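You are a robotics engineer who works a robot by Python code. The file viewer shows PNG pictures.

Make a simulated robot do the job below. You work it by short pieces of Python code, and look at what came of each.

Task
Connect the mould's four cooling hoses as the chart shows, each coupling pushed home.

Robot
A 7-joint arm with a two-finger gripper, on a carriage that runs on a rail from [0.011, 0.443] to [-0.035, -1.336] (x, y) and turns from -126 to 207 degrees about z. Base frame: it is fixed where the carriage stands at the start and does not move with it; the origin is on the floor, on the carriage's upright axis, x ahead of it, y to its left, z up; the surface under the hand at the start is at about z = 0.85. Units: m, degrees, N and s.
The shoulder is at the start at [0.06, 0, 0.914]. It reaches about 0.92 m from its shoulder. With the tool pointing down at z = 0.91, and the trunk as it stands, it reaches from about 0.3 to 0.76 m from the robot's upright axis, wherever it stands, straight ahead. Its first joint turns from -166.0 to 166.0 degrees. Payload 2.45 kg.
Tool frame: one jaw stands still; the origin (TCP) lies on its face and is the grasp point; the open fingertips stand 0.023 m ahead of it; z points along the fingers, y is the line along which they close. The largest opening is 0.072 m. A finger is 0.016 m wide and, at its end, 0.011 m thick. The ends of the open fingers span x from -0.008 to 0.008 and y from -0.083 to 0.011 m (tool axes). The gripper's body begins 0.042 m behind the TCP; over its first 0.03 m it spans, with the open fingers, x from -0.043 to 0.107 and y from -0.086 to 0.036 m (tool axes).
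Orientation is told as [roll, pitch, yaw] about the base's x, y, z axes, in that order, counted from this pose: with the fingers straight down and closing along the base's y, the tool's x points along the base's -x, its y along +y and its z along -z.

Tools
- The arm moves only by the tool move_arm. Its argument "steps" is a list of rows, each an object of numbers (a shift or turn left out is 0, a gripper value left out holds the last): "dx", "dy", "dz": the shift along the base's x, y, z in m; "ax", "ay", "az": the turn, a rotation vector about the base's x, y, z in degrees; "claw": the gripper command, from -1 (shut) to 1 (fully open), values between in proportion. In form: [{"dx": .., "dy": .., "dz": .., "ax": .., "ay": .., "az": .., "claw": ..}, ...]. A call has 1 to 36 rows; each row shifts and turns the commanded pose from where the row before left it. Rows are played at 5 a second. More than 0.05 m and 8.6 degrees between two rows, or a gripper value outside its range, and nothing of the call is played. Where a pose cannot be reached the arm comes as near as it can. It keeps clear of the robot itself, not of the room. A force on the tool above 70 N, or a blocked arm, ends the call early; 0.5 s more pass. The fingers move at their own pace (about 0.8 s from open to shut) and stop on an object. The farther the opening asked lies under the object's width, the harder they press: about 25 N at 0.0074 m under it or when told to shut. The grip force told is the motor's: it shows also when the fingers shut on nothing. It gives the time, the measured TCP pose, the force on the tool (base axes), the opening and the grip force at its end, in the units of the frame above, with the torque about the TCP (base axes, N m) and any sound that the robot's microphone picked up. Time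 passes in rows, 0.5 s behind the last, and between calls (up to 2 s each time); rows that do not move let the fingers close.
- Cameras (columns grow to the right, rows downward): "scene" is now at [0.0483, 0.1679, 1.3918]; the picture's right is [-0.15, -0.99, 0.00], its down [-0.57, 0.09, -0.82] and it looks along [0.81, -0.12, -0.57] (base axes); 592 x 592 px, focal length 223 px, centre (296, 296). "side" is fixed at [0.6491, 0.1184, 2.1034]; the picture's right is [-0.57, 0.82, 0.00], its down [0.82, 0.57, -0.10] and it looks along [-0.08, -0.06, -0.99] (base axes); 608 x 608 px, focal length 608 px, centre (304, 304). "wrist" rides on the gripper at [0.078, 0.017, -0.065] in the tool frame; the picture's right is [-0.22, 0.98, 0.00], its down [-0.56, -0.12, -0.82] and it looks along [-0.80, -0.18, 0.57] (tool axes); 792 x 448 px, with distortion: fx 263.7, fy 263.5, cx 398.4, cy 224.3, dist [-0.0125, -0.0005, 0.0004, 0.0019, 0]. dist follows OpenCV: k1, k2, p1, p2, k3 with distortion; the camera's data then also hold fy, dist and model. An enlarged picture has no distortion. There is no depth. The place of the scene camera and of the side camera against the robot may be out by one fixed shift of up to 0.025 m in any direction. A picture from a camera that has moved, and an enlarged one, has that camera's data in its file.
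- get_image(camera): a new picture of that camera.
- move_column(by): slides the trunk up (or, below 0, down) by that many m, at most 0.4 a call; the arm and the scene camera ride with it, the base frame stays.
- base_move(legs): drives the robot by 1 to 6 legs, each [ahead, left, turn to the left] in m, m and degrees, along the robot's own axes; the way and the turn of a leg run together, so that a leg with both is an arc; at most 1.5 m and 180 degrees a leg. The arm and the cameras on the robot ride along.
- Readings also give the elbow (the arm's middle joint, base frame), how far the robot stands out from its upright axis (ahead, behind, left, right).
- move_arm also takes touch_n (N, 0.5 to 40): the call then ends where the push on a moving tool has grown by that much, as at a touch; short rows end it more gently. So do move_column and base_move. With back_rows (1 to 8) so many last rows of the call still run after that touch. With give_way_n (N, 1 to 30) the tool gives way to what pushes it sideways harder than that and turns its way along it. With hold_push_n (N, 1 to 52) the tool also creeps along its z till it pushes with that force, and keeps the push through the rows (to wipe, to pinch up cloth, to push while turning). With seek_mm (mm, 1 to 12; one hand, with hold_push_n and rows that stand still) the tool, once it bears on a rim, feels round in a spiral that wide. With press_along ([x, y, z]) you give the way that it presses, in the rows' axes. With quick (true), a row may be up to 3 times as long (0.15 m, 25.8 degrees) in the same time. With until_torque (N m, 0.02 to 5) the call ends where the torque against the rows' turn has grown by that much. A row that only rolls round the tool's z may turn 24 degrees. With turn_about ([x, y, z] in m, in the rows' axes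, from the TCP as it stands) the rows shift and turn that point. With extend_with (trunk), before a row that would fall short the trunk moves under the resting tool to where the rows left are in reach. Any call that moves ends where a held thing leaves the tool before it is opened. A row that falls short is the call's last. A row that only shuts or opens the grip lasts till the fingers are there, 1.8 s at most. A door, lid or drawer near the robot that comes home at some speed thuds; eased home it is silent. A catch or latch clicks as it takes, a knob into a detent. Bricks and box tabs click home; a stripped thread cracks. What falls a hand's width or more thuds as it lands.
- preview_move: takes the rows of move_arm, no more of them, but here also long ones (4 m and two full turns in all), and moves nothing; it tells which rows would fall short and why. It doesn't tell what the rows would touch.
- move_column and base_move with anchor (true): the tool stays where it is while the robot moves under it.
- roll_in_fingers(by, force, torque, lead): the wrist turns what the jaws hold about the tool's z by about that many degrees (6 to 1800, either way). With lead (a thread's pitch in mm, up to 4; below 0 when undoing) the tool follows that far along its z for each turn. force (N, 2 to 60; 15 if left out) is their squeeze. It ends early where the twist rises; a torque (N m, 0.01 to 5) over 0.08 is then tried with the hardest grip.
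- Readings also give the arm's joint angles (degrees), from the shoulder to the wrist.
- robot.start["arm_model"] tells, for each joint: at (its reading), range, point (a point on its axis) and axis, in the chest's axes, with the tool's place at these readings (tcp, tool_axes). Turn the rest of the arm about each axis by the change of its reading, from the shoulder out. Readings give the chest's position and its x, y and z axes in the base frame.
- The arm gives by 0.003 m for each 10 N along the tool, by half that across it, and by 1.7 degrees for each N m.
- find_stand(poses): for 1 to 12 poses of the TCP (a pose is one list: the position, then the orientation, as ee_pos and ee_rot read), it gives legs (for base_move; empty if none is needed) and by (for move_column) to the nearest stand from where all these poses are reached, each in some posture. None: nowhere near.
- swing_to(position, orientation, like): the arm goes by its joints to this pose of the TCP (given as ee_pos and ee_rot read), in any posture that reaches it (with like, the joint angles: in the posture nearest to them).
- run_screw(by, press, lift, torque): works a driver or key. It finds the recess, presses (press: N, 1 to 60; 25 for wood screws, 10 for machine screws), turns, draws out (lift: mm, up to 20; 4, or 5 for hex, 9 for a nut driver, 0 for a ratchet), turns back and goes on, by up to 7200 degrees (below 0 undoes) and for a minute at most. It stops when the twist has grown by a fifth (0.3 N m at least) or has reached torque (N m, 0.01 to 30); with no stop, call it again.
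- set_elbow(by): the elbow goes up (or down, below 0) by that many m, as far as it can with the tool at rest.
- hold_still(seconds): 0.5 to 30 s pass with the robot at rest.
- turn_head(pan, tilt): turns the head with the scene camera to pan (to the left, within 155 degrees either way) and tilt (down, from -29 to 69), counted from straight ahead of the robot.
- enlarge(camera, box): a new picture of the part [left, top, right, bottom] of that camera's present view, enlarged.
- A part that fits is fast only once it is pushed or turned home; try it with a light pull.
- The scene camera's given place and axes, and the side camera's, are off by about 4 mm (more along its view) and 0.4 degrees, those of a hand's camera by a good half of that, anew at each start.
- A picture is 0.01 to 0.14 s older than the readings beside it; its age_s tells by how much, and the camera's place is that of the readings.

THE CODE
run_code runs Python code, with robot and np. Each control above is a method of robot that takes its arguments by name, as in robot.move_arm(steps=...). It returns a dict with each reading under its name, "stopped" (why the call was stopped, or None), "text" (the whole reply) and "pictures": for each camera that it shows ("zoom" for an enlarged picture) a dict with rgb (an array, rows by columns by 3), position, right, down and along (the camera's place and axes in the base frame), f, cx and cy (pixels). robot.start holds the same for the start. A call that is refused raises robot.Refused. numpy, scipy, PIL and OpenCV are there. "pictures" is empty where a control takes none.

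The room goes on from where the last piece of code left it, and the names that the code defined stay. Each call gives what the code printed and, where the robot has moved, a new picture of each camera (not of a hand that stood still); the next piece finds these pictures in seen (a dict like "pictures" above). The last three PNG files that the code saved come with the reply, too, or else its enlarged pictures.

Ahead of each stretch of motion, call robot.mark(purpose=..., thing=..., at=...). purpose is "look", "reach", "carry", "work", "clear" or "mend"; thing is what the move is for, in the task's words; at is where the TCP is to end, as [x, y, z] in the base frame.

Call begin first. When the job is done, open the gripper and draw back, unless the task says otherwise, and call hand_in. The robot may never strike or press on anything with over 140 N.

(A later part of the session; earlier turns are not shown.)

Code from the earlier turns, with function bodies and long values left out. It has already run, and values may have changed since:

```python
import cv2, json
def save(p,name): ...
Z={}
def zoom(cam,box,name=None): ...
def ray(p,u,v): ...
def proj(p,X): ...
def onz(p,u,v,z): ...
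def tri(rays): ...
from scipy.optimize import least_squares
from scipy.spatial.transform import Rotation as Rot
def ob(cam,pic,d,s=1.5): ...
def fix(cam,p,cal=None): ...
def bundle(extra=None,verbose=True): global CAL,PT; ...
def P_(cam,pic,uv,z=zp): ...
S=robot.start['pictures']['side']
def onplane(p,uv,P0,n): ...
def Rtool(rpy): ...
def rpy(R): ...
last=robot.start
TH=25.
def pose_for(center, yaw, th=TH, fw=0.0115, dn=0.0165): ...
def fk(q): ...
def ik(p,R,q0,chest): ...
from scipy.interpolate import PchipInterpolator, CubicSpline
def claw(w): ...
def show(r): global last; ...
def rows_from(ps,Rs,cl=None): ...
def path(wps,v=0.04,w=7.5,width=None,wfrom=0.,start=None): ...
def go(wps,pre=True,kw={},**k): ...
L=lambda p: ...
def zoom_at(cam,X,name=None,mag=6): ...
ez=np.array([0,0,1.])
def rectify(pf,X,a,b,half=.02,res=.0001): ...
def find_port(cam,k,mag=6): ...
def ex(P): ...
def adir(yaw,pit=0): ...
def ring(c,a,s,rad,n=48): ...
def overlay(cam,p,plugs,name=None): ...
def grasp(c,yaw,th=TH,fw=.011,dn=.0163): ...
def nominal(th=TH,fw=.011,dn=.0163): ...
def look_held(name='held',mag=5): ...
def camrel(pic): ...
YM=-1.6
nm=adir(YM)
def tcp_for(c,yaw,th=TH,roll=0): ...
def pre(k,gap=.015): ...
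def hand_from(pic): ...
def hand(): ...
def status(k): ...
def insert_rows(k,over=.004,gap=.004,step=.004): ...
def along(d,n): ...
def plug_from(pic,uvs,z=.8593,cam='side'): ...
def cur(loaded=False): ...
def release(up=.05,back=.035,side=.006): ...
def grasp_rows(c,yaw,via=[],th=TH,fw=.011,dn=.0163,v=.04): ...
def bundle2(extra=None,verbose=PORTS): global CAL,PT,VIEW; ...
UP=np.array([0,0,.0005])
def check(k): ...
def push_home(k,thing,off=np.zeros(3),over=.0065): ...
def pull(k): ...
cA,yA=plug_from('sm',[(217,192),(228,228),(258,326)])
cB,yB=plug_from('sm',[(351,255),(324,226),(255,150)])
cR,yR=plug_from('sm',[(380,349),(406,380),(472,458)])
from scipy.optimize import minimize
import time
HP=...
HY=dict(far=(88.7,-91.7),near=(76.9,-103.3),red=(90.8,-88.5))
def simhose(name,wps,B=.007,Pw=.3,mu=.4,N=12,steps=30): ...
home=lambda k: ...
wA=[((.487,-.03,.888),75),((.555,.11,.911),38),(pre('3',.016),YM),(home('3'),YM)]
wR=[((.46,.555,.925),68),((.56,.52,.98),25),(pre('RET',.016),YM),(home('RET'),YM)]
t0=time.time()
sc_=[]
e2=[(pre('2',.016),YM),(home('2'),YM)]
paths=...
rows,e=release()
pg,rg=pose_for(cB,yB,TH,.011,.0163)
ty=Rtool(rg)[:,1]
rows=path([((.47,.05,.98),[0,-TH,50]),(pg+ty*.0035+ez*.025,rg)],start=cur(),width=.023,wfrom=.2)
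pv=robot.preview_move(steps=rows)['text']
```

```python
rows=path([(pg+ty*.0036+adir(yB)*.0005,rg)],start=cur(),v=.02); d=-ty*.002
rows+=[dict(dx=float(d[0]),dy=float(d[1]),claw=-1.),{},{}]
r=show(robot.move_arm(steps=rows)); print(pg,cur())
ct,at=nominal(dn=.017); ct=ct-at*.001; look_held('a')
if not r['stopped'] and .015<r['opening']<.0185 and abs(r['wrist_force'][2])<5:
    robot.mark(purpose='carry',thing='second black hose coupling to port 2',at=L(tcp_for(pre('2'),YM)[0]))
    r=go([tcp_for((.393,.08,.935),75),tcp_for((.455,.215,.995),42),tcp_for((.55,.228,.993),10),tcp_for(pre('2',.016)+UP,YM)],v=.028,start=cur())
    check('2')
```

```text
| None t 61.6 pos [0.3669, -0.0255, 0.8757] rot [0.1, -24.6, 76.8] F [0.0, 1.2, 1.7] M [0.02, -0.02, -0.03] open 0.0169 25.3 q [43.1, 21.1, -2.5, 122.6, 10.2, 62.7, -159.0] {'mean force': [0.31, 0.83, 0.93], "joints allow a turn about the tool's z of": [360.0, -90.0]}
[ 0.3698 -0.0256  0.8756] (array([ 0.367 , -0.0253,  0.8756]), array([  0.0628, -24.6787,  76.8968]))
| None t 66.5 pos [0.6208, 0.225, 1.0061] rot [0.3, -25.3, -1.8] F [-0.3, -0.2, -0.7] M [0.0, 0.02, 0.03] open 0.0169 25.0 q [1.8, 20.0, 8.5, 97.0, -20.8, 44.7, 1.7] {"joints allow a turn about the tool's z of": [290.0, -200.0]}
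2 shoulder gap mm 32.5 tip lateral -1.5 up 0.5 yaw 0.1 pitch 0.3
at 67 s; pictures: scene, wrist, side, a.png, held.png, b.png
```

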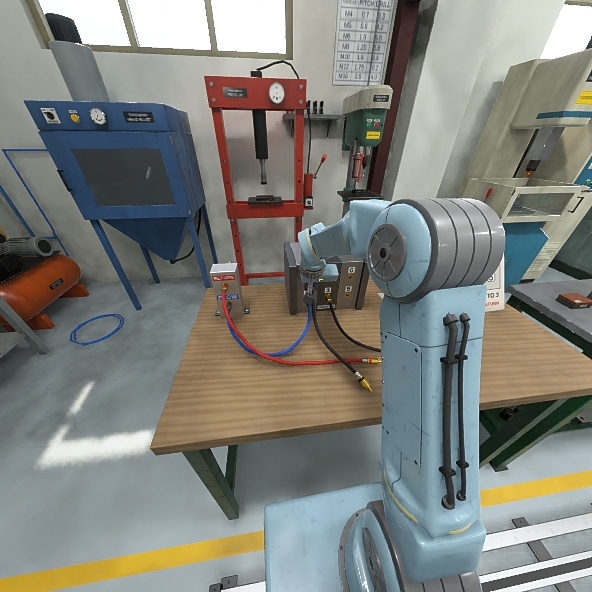

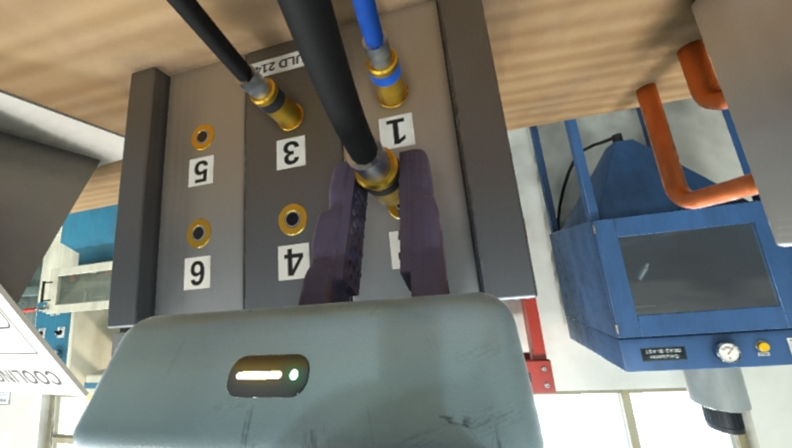

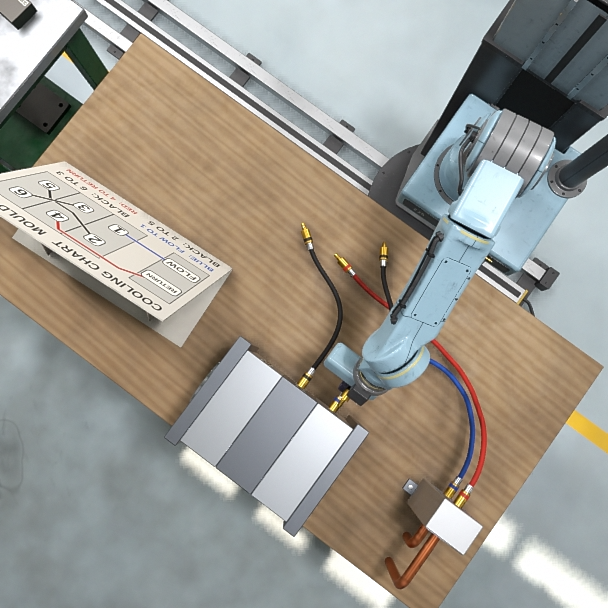

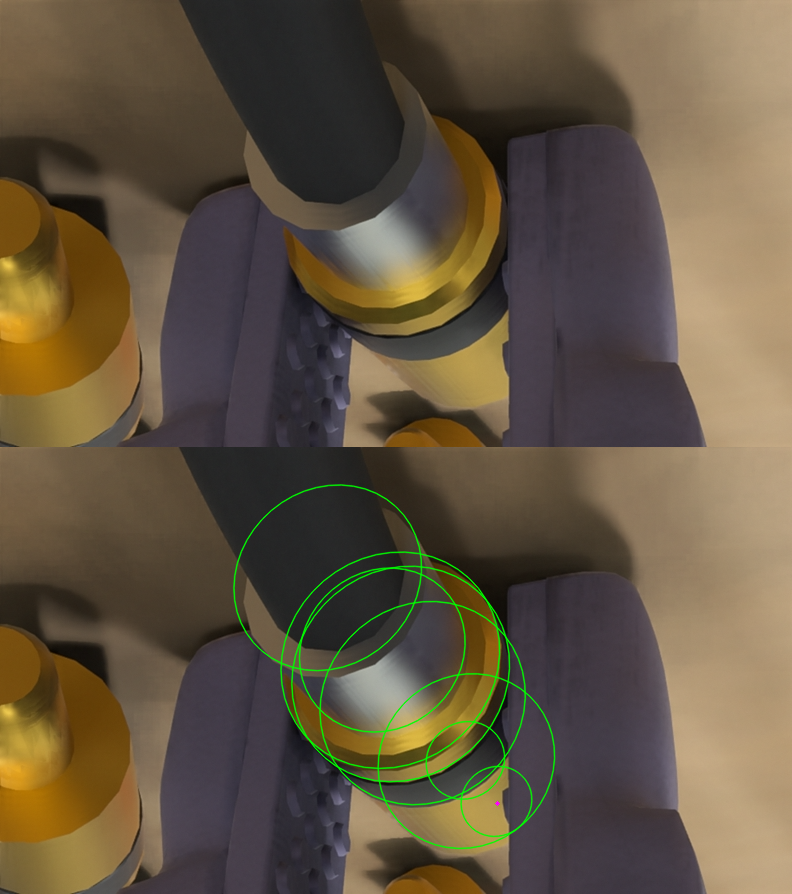

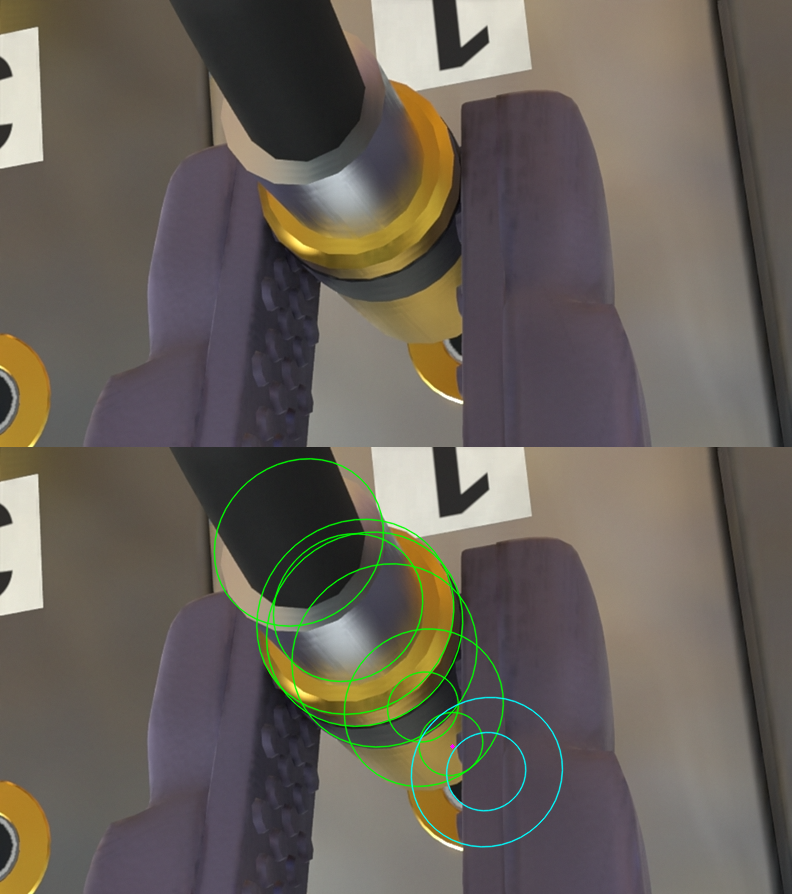

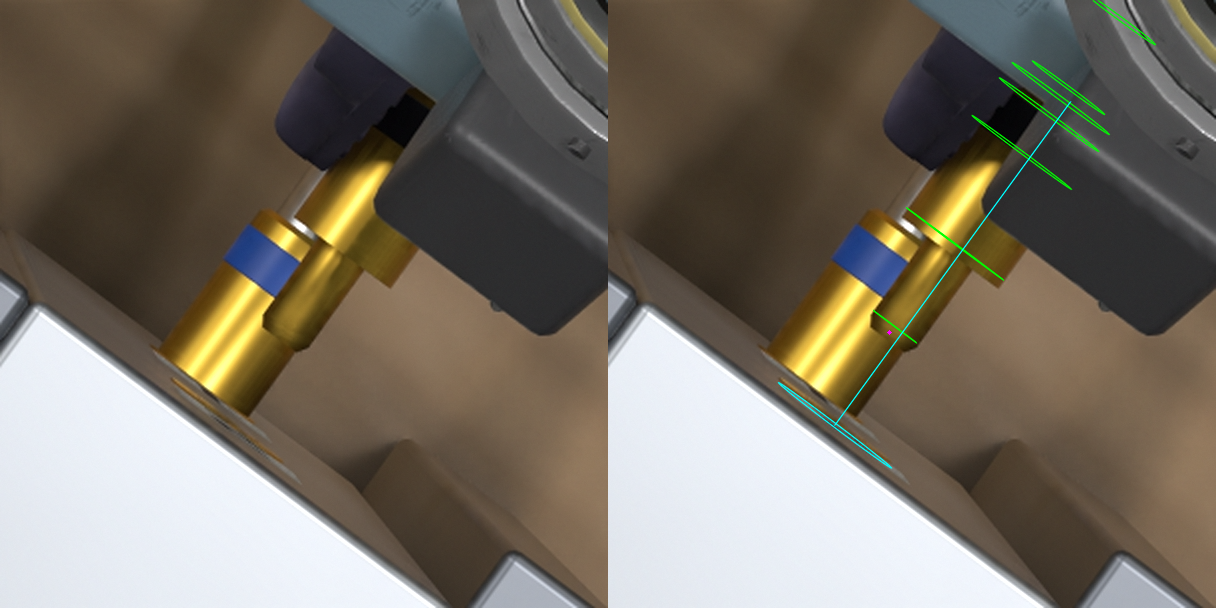

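```python
ct=ct+at*.0012
ok=push_home('2','second black hose coupling into port 2',np.array([0,-.0005,.0005]),over=.0065); print(ok)
check('2')
```

```text
| None t 68.9 pos [0.6523, 0.2248, 1.0074] rot [0.4, -23.9, -2.2] F [-21.7, -2.5, -2.2] M [-0.01, 0.33, -0.18] open 0.0169 24.5 q [1.2, 24.9, 8.1, 88.8, -22.1, 50.2, -0.4] {"joints allow a turn about the tool's z of": [280.0, -190.0], 'heard': 'snap'}
2 shoulder gap mm -0.2 tip lateral 0.2 up -0.2 yaw -0.5 pitch -1.1
| None t 69.8 pos [0.6515, 0.2249, 1.0065] rot [0.4, -25.1, -1.7] F [7.6, -1.7, -1.3] M [0.01, -0.12, 0.03] open 0.0169 24.6 q [1.5, 24.1, 8.3, 90.3, -21.7, 47.8, 0.0] {'mean force': [7.56, -1.33, -1.9], "joints allow a turn about the tool's z of": [280.0, -190.0]}
2 shoulder gap mm -0.4 tip lateral 0.2 up 0.2 yaw 0.1 pitch -0.0
True
2 shoulder gap mm -0.4 tip lateral 0.2 up 0.2 yaw 0.1 pitch -0.0
at 70 s; pictures: scene, wrist, side, held.png, b.png
```

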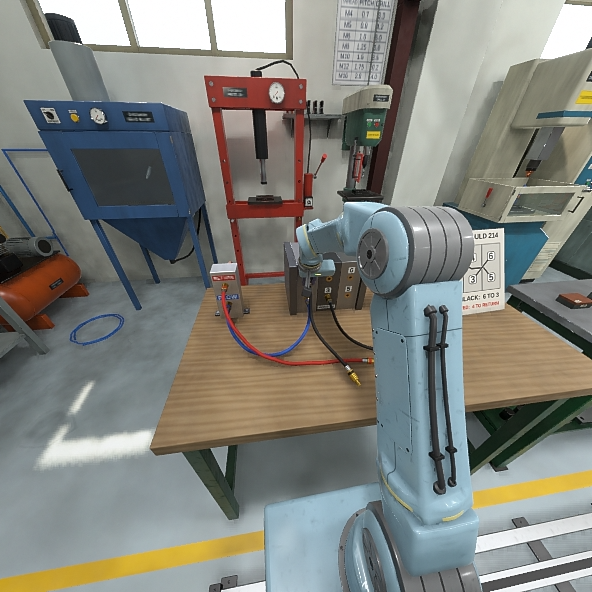

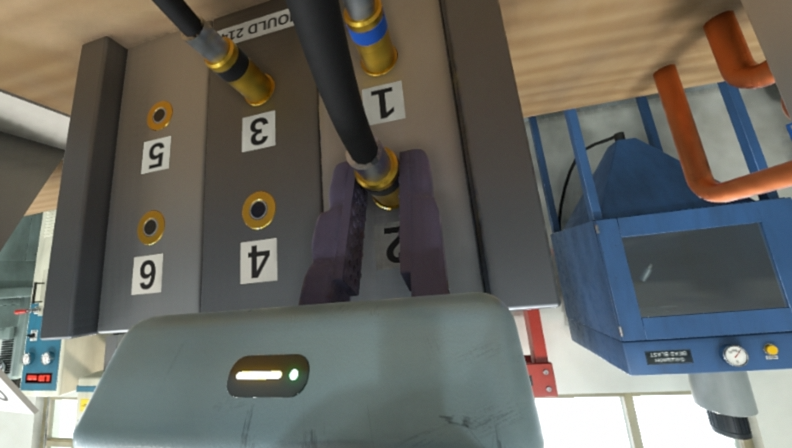

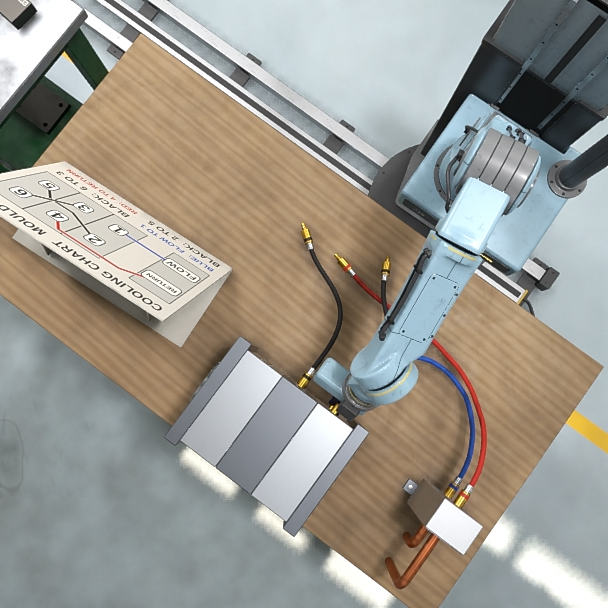

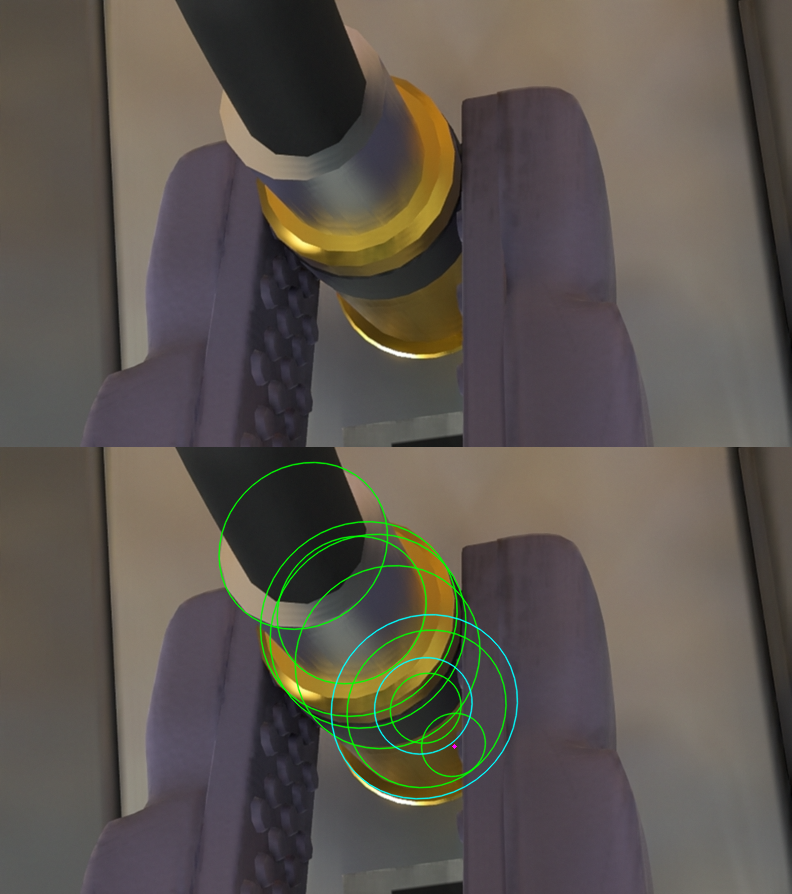

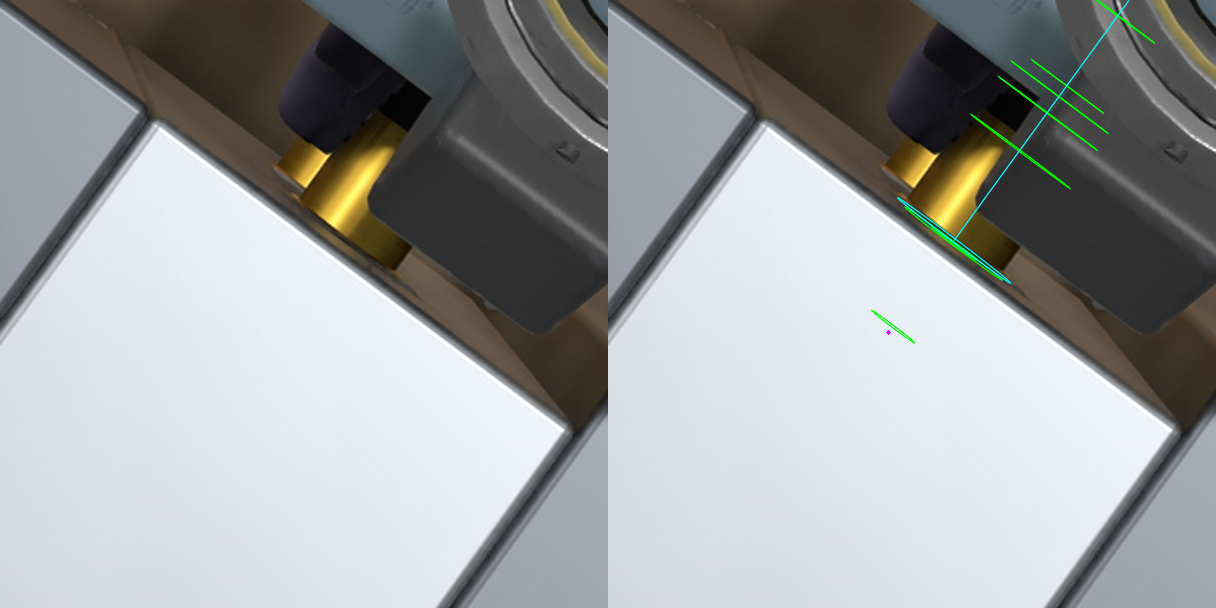

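```python
X=P_('side',S,(387,266),.865)
def two(X,tag,mag=10):
    a=zoom_at('side',X,mag=mag);b=zoom_at('scene',X,mag=mag+1); Z[tag+'s']=a;Z[tag+'c']=b
    save(a,tag+'s.png');save(b,tag+'c.png')
two(X,'B0')
rows,e=release(up=.055)
robot.mark(purpose='clear',thing='black hose coupling in port 2',at=L(e))
show(robot.move_arm(steps=rows))
two(X,'B1')
```

```text
| None t 71.5 pos [0.6145, 0.2346, 1.0602] rot [0.4, -25.1, -1.7] F [0.7, -0.6, -0.3] M [-0.04, -0.01, -0.01] open 0.0355 0.1 q [0.7, 17.3, 8.6, 91.0, -22.6, 55.1, -1.9] {"joints allow a turn about the tool's z of": [290.0, -190.0]}
at 71 s; pictures: scene, wrist, side, B0c.png, B1s.png, B1c.png
```

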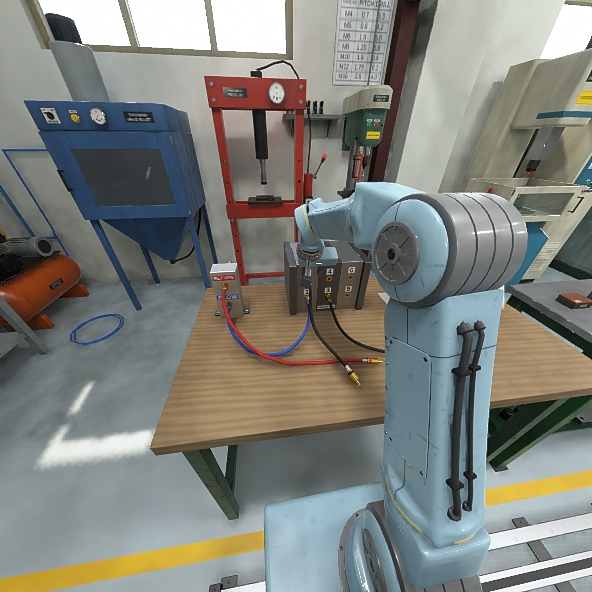

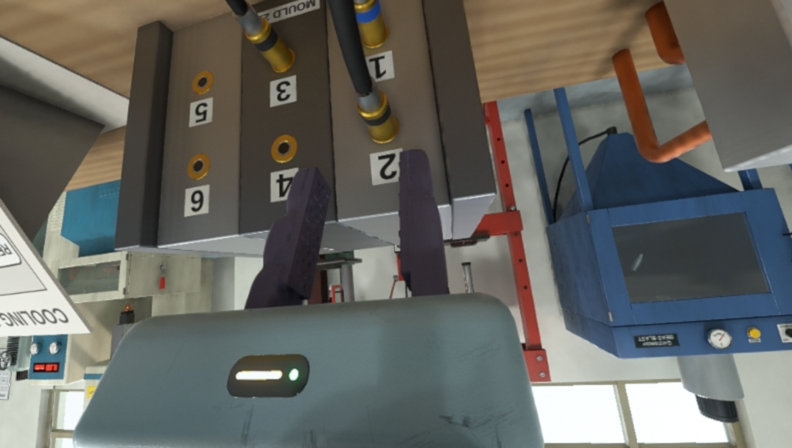

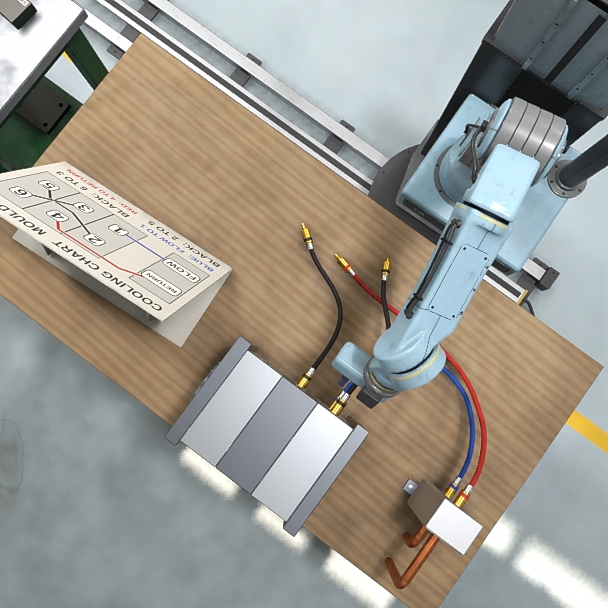

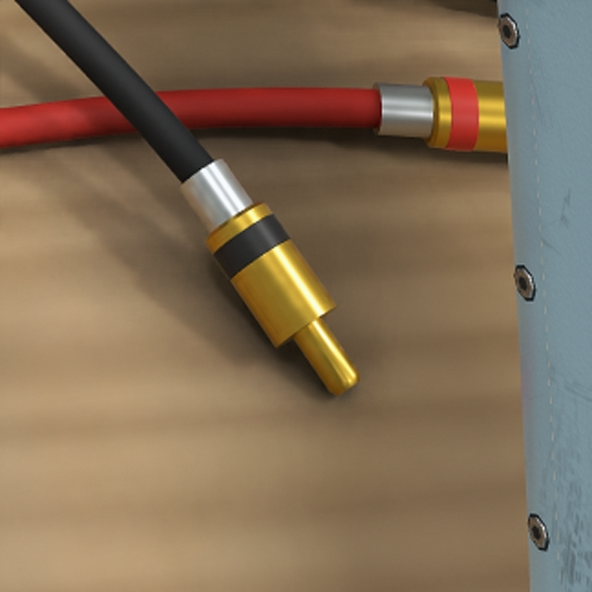

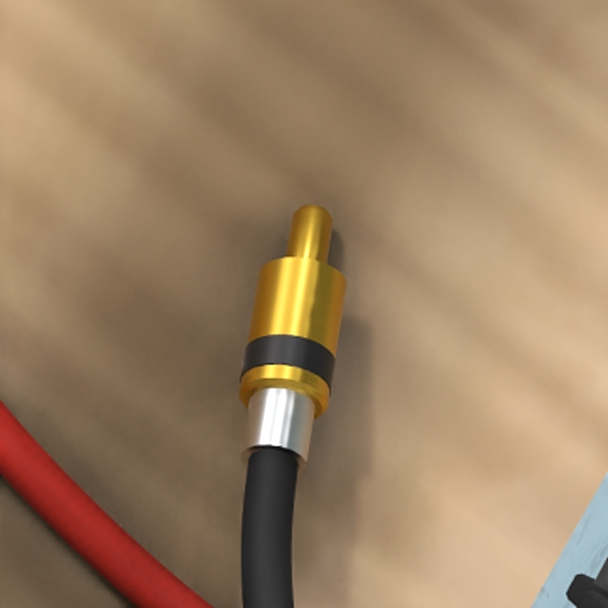

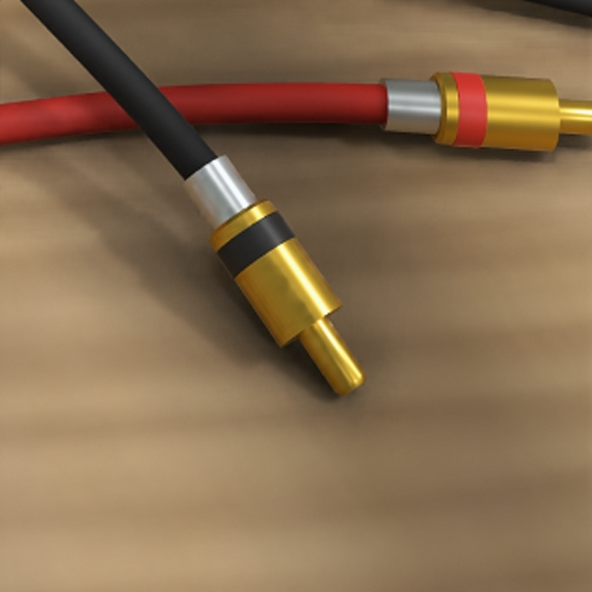

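```python
def fit_plug(views,x0,tipz=None):
    def res(x):
        a=adir(x[3],x[4]); r=[]
        for cam,pic,pts in views:
            pf=fix(cam,Z[pic])
            for s,uv in pts.items(): r+=list((proj(pf,x[:3]+a*s)-uv)/3)
        if tipz: r.append((x[2]+a[2]*.029-tipz)/.0004)
        return r
    s=least_squares(res,x0,x_scale=[.001]*3+[1,1]); print(s.x,np.abs(s.fun).max()); return s.x[:3],s.x[3],s.x[4]
V=[('side','B1s',{.03:(312,215),.014:(303,277),-.028:(274,459)}),('scene','B1c',{.03:(352,386),.014:(311,326),-.028:(205,168)}),('scene','B0c',{.03:(346,386),.014:(306,327),-.028:(200,171)})]
fit_plug(V,[.38,.15,.865,-150,-20]); c,y,pit=fit_plug(V,[.38,.15,.865,-150,-20],.8537)
def pose_pitched(c,yaw,pit,fw=.011,dn=.0163):
    r=[0,-(TH+pit),yaw]; c_,a_=nominal(TH,fw,dn); c_[1]=-.009
    return np.array(c)-Rtool(r)@c_,r
pg,rg=pose_pitched(c,y,pit,fw=.0105,dn=.014); ty=Rtool(rg)[:,1]
print(pg,rg,'tip z',min((pg+Rtool(rg)@[x_,0,.023])[2] for x_ in (-.008,.008)))
rows=path([((.50,.19,1.06),[0,-20,-65]),((.39,.145,.98),[0,rg[1]-2,y+10]),(pg+ty*.005+ez*.03,rg)],start=cur())
print(len(rows),robot.preview_move(steps=rows)['text'])
```

```text
[   0.3808    0.1483    0.8647 -156.9393  -20.2009] 1.5118546314933876
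[   0.3809    0.1483    0.8644 -156.7017  -21.0479] 1.7794119115934375
[0.3888 0.1419 0.8812] [0, np.float64(-3.9521394831631085), np.float64(-156.70167632140976)] tip z 0.8577106400412966
25 every row is in reach
at 71 s; pictures: scene, wrist, side
```

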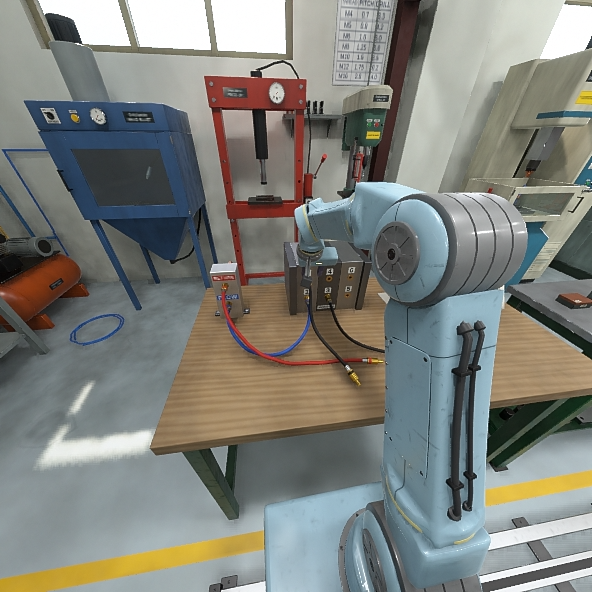

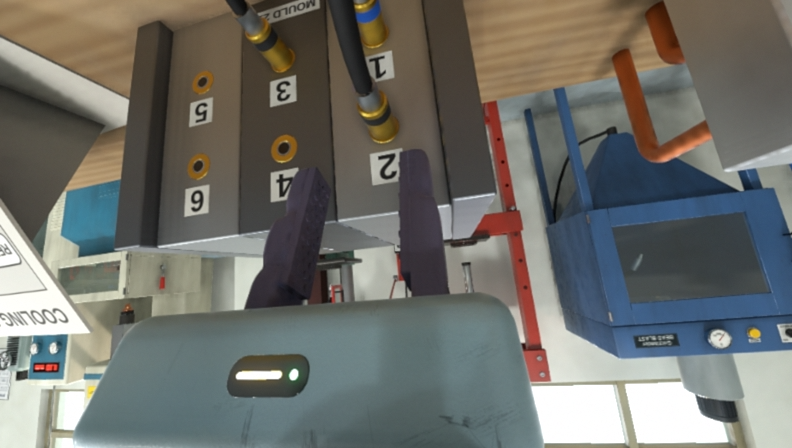

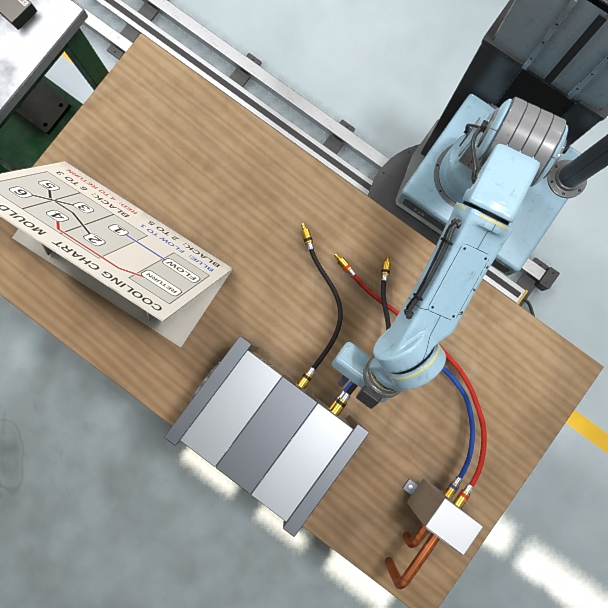

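```python
pg,rg=pose_pitched(c,y,-20.5,fw=.011,dn=.014); ty=Rtool(rg)[:,1]
rows=path([((.50,.19,1.06),[0,-20,-65]),((.395,.147,.98),[0,rg[1]-2,y+10]),(pg+ty*.005+ez*.03,rg),(pg+ty*.004,rg)],start=cur())
d=-ty*.0038
rows+=[dict(dx=float(d[0]),dy=float(d[1]),claw=claw(.027)),dict(claw=-1.),dict()]
pv=robot.preview_move(steps=rows)['text']; print(pv)
if pv.startswith('every'):
    robot.mark(purpose='reach',thing='free coupling of the black hose from port 2',at=L(pg))
    r=show(robot.move_arm(steps=rows)); print(pg,cur())
    ct,at=nominal(dn=.014); look_held()
```

```text
every row is in reach
| None t 77.9 pos [0.389, 0.1415, 0.8817] rot [-0.1, -4.2, -157.0] F [-0.6, 0.6, 0.5] M [0.0, -0.02, -0.02] open 0.0167 25.1 q [-6.2, 12.0, -14.8, 132.6, -10.4, 46.0, 135.3] {'mean force': [-0.45, 0.12, 0.07], "joints allow a turn about the tool's z of": [40.0, -360.0]}
[0.3894 0.1421 0.8813] (array([0.3893, 0.1405, 0.8819]), array([  -0.1401,   -4.2501, -156.9489]))
at 78 s; pictures: scene, wrist, side, held.png
```

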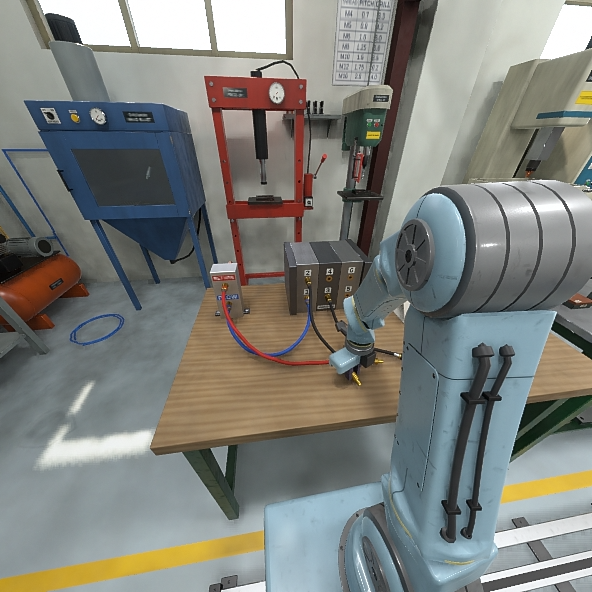

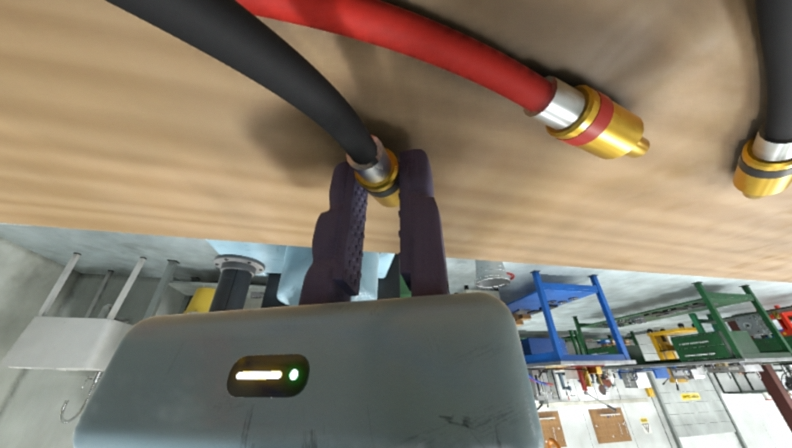

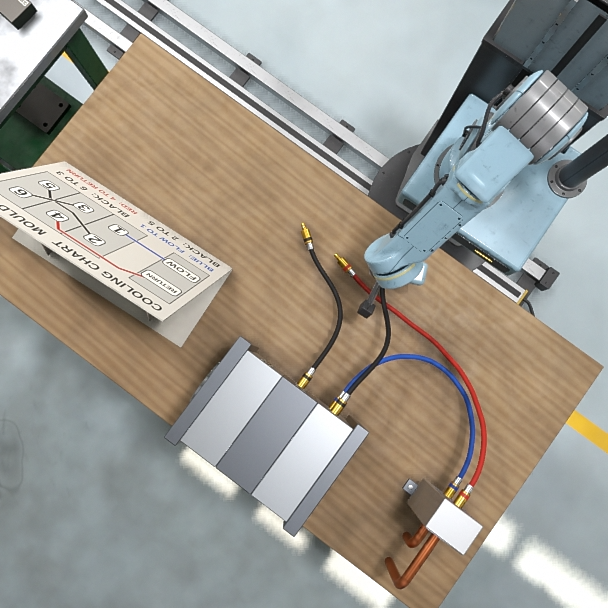

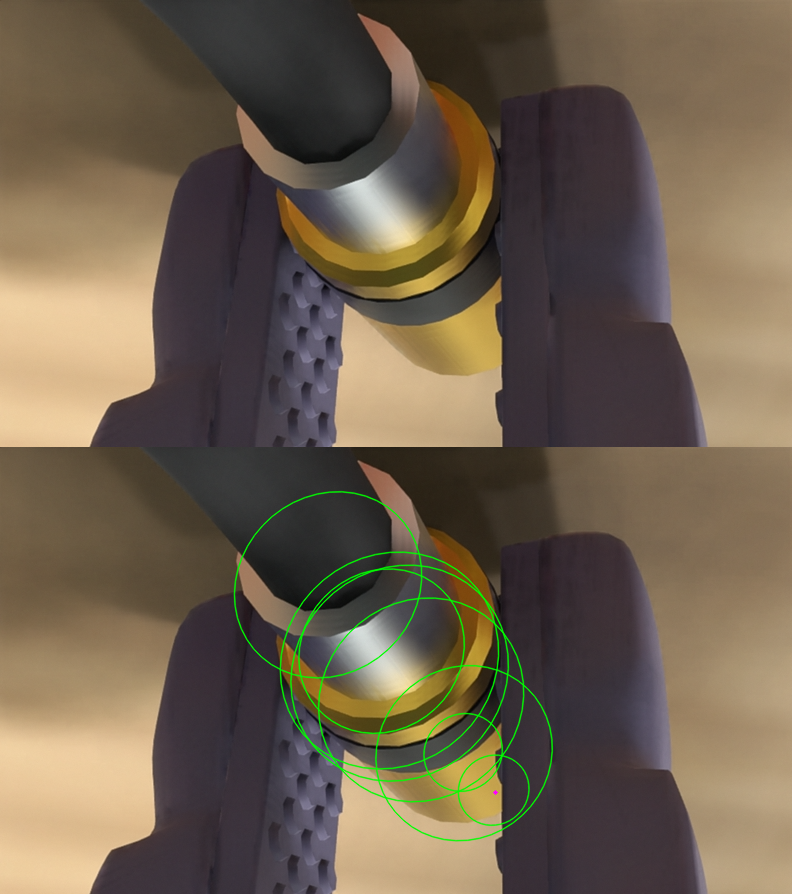

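```python
def fit_held(vf,vb,vr,ul=None,ur=None,ax=0.):
    # picture rows of lowest points: ferrule rear rim, band front edge, body front rim; ferrule left/right columns
    global ct,at
    z=Z['held']; pf=fix('wrist',z); ph,Rh=hand_from(z); Rn=Rtool([0,-TH,0])
    def mk(x): return Rn.T@np.array([.011+ax,x[2],-x[0]]),Rn.T@adir(0,x[1])
    def res(x):
        c_,a_=mk(x); g=lambda s,rad:np.array([proj(pf,X) for X in ring(ph+Rh@c_,Rh@a_,s,rad,90)])
        F=g(-.028,.00655); r=[F[:,1].max()-vf,g(-.003,.009)[:,1].max()-vb,g(.014,.009)[:,1].max()-vr]
        r.append((F[:,0].min()+F[:,0].max()-ul-ur)/2 if ul else (x[2]+.0085)*1e4)
        return r
    s=least_squares(res,[.016,0,-.0085],x_scale=[.001,1,.001]); print('dn,pitch,lat',s.x,s.fun.round(1)); ct,at=mk(s.x)
fit_held(189,325,376,237,419)
def tcp_for(c,yaw,pit=0):
    pin=np.degrees(np.arcsin((Rtool([0,-TH,0])@at)[2])); r=[0,-(TH+pit-pin),yaw]; return np.array(c)-Rtool(r)@ct,r
wps=[tcp_for((.412,.085,.925),-120,-14),tcp_for((.477,.042,.932),-80,-8),tcp_for((.556,.044,.922),-35,-3),tcp_for(pre('5',.016)+UP,YM)]
rows=path(wps,v=.028,w=7,start=cur()); pv=robot.preview_move(steps=rows)['text']; print(len(rows),pv)
if pv.startswith('every'):
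    robot.mark(purpose='carry',thing='black hose coupling to port 5',at=L(wps[-1][0]))
    show(robot.move_arm(steps=rows)); check('5')
```

```text
dn,pitch,lat [ 0.0161  1.3383 -0.0083] [-0.5  1.6 -1.1 -0. ]
26 every row is in reach
| None t 83.6 pos [0.6151, 0.077, 0.9306] rot [-0.1, -23.5, -1.5] F [0.3, -0.3, 0.0] M [-0.02, 0.06, -0.09] open 0.0167 25.1 q [28.4, 26.9, 21.5, 101.6, -20.6, 35.2, -9.7] {"joints allow a turn about the tool's z of": [300.0, -190.0]}
5 shoulder gap mm 33.0 tip lateral 1.3 up 1.2 yaw 0.1 pitch -0.2
at 84 s; pictures: scene, wrist, side, held.png, b.png
```

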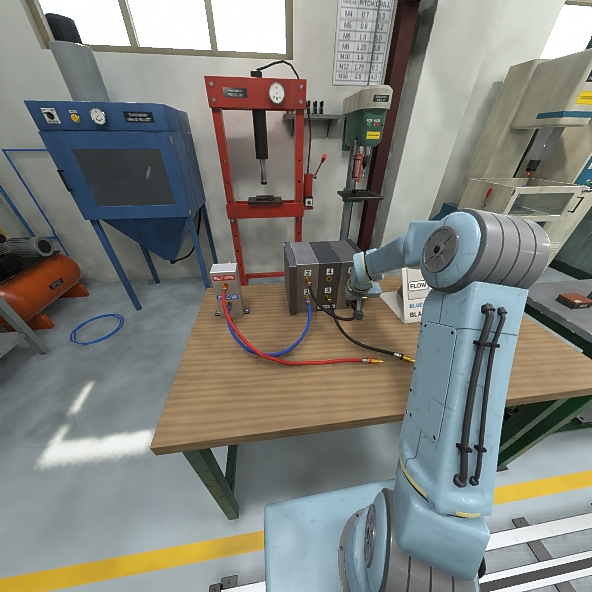

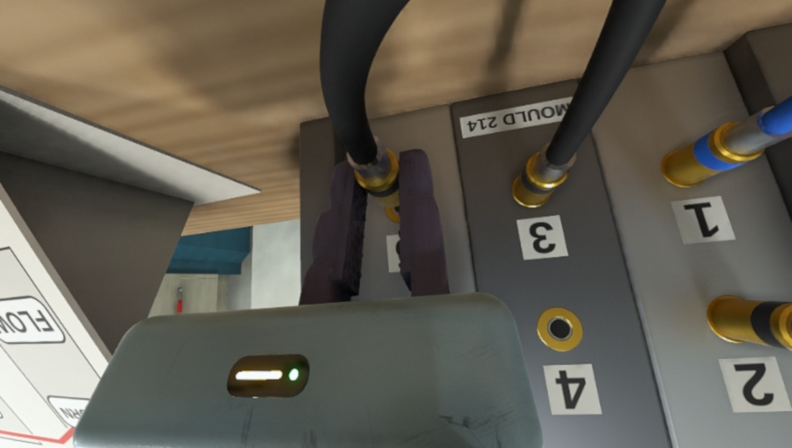

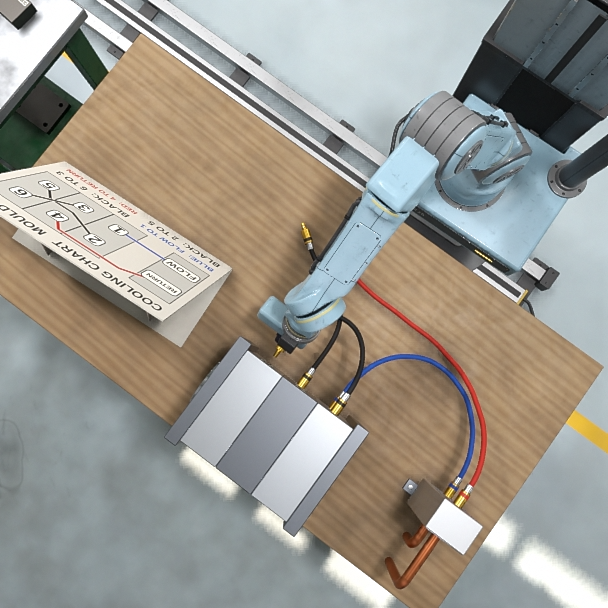

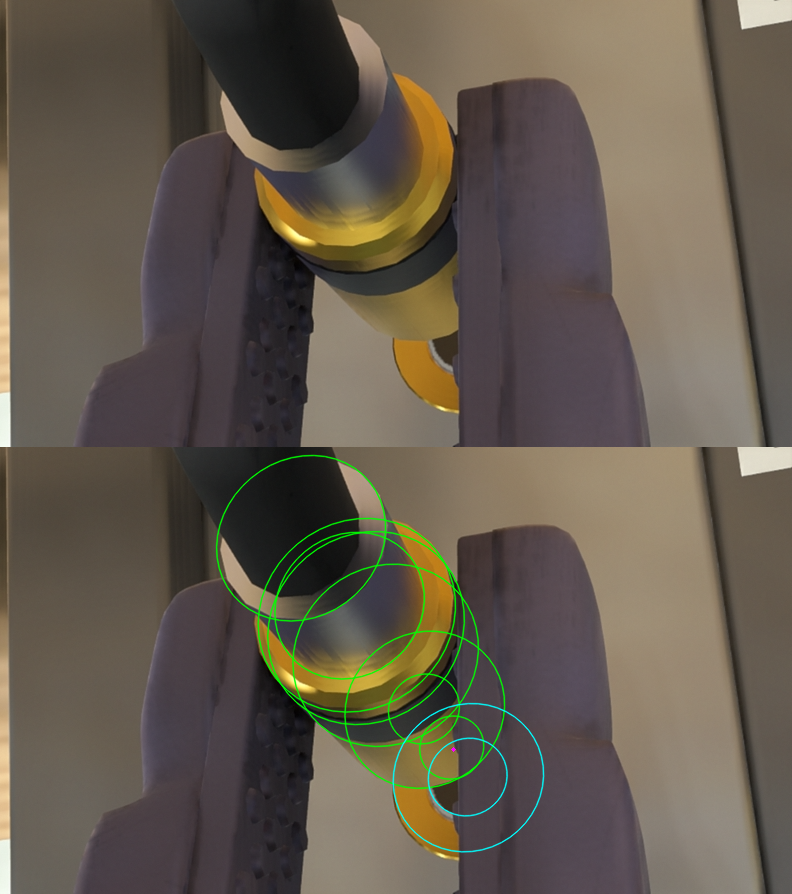

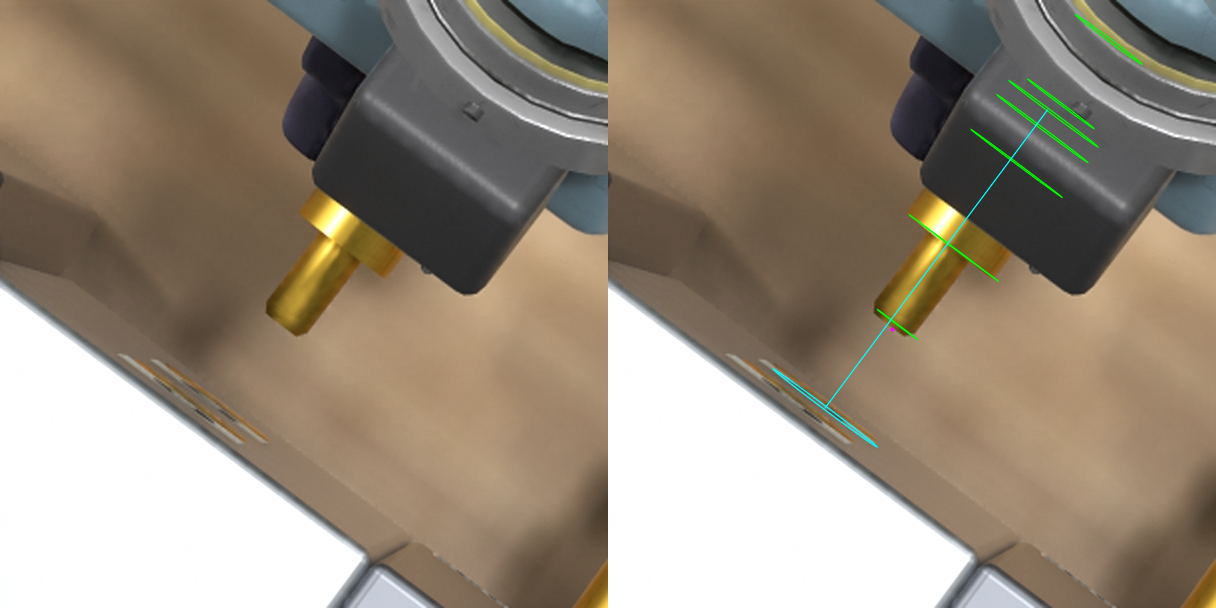

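```python
ok=push_home('5','black hose coupling into port 5',np.array([0,.0002,.0007]),over=.006); print(ok)
check('5')
```

```text
| None t 85.8 pos [0.6482, 0.0747, 0.9304] rot [0.0, -23.2, -1.9] F [-18.7, 2.0, 1.2] M [0.08, 0.19, -0.1] open 0.0167 24.8 q [25.8, 31.0, 20.1, 94.2, -22.3, 39.2, -9.9] {"joints allow a turn about the tool's z of": [270.0, -190.0], 'heard': 'snap'}
5 shoulder gap mm -0.7 tip lateral -0.3 up 0.6 yaw -0.3 pitch -0.5
| None t 86.7 pos [0.6474, 0.0748, 0.932] rot [-0.2, -24.3, -1.3] F [8.6, 0.4, 1.3] M [0.01, -0.15, 0.02] open 0.0167 24.9 q [26.3, 30.5, 20.4, 95.5, -21.8, 37.0, -9.8] {'mean force': [8.41, 0.49, 1.88], "joints allow a turn about the tool's z of": [300.0, -190.0]}
5 shoulder gap mm -0.0 tip lateral 0.2 up 1.3 yaw 0.3 pitch 0.7
True
5 shoulder gap mm -0.0 tip lateral 0.2 up 1.3 yaw 0.3 pitch 0.7
at 87 s; pictures: scene, wrist, side, held.png, b.png
```

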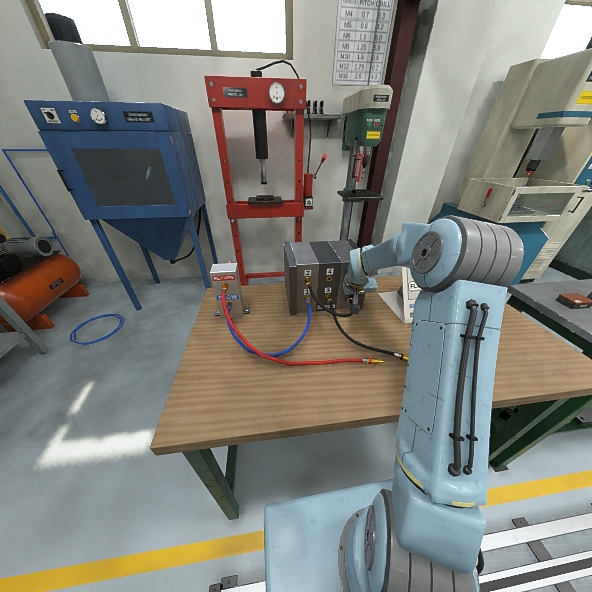

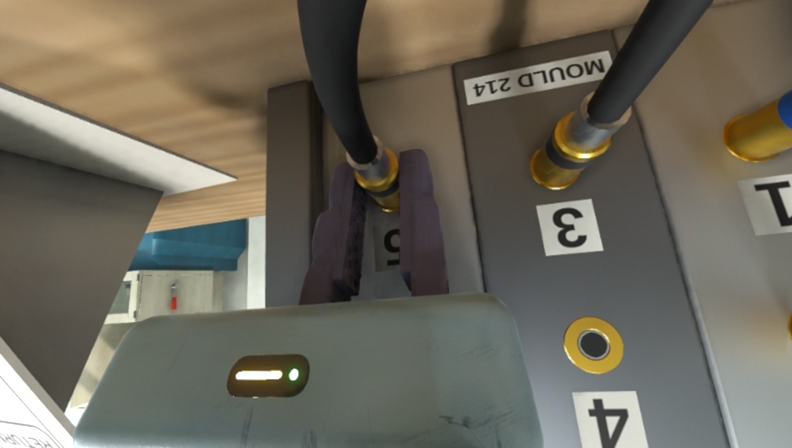

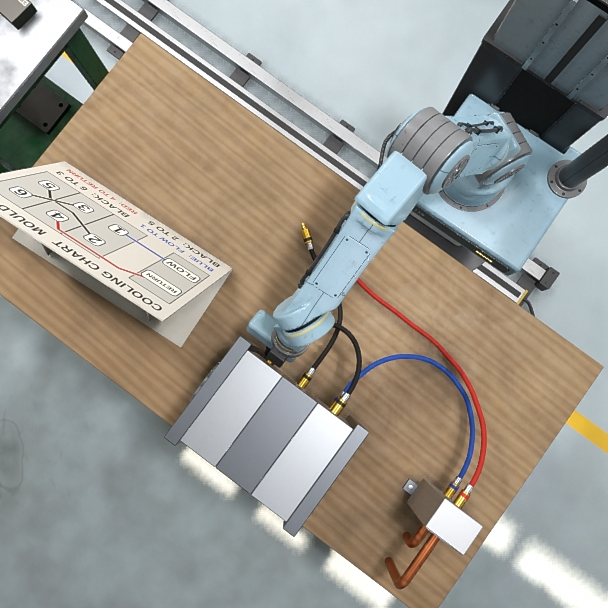

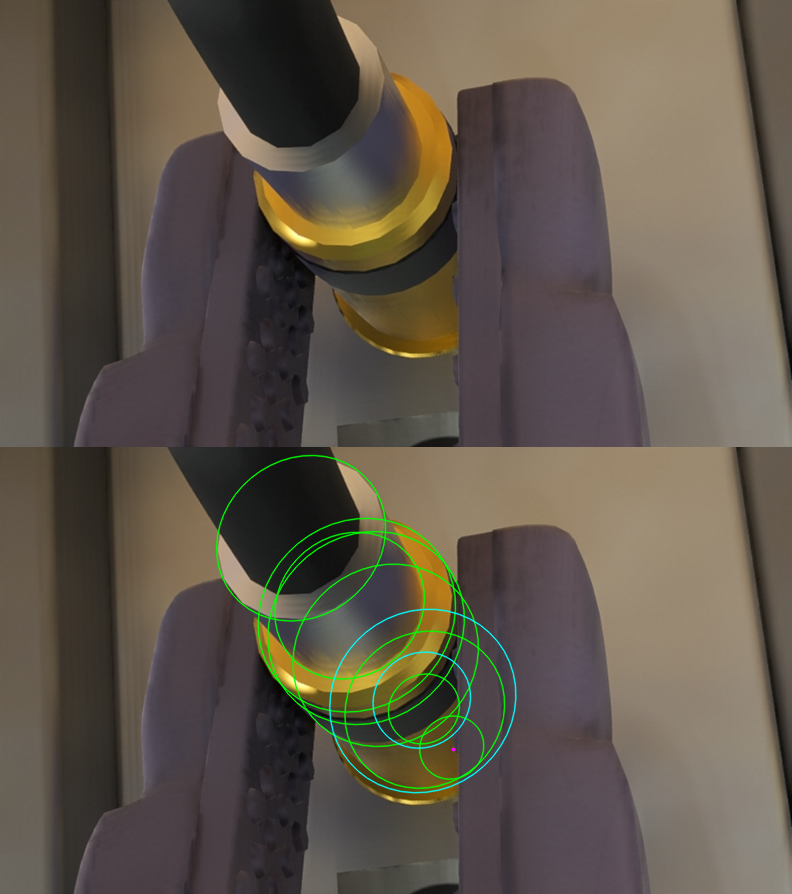

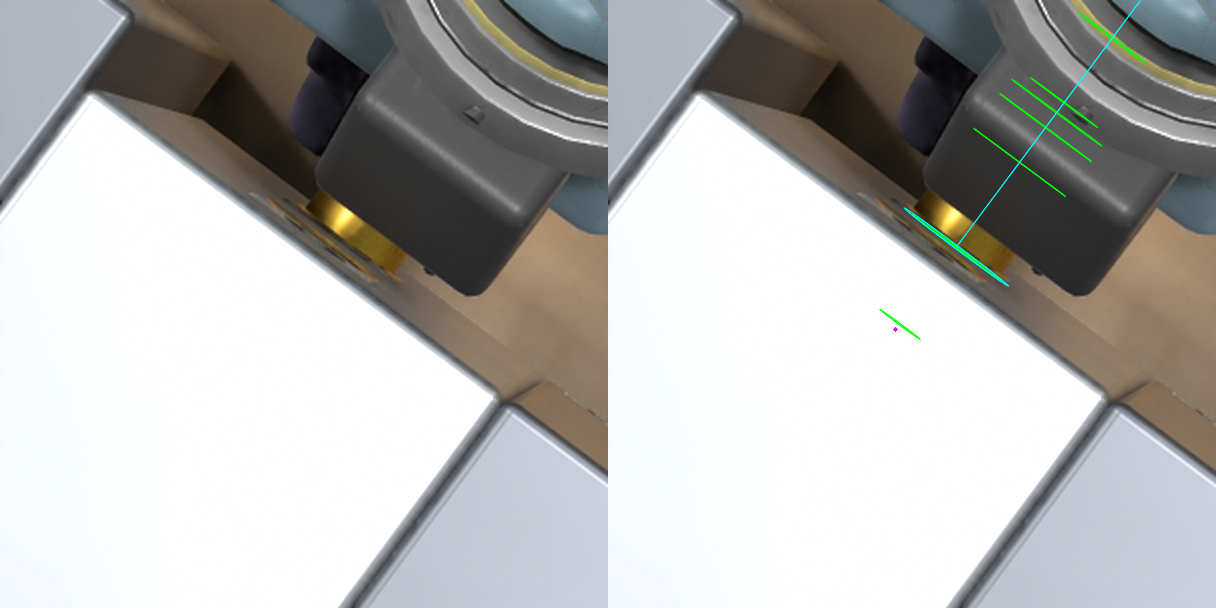

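```python
rows,e=release(up=.055)
robot.mark(purpose='clear',thing='black hose coupling in port 5',at=L(e))
show(robot.move_arm(steps=rows))
two(cA,'A1')
save(np.hstack([overlay('side',Z['A1s'],[(cA,adir(yA))])[:592],overlay('scene',Z['A1c'],[(cA,adir(yA)),(cR,adir(yR))])]),'a.png')
```

```text
| None t 88.4 pos [0.6108, 0.0833, 0.986] rot [-0.1, -23.8, -1.4] F [0.1, 0.3, -0.1] M [0.0, 0.0, 0.02] open 0.0356 0.2 q [29.0, 22.5, 22.6, 98.3, -19.9, 43.4, -13.8] {"joints allow a turn about the tool's z of": [300.0, -190.0]}
at 88 s; pictures: scene, wrist, side, A1s.png, A1c.png, a.png
```

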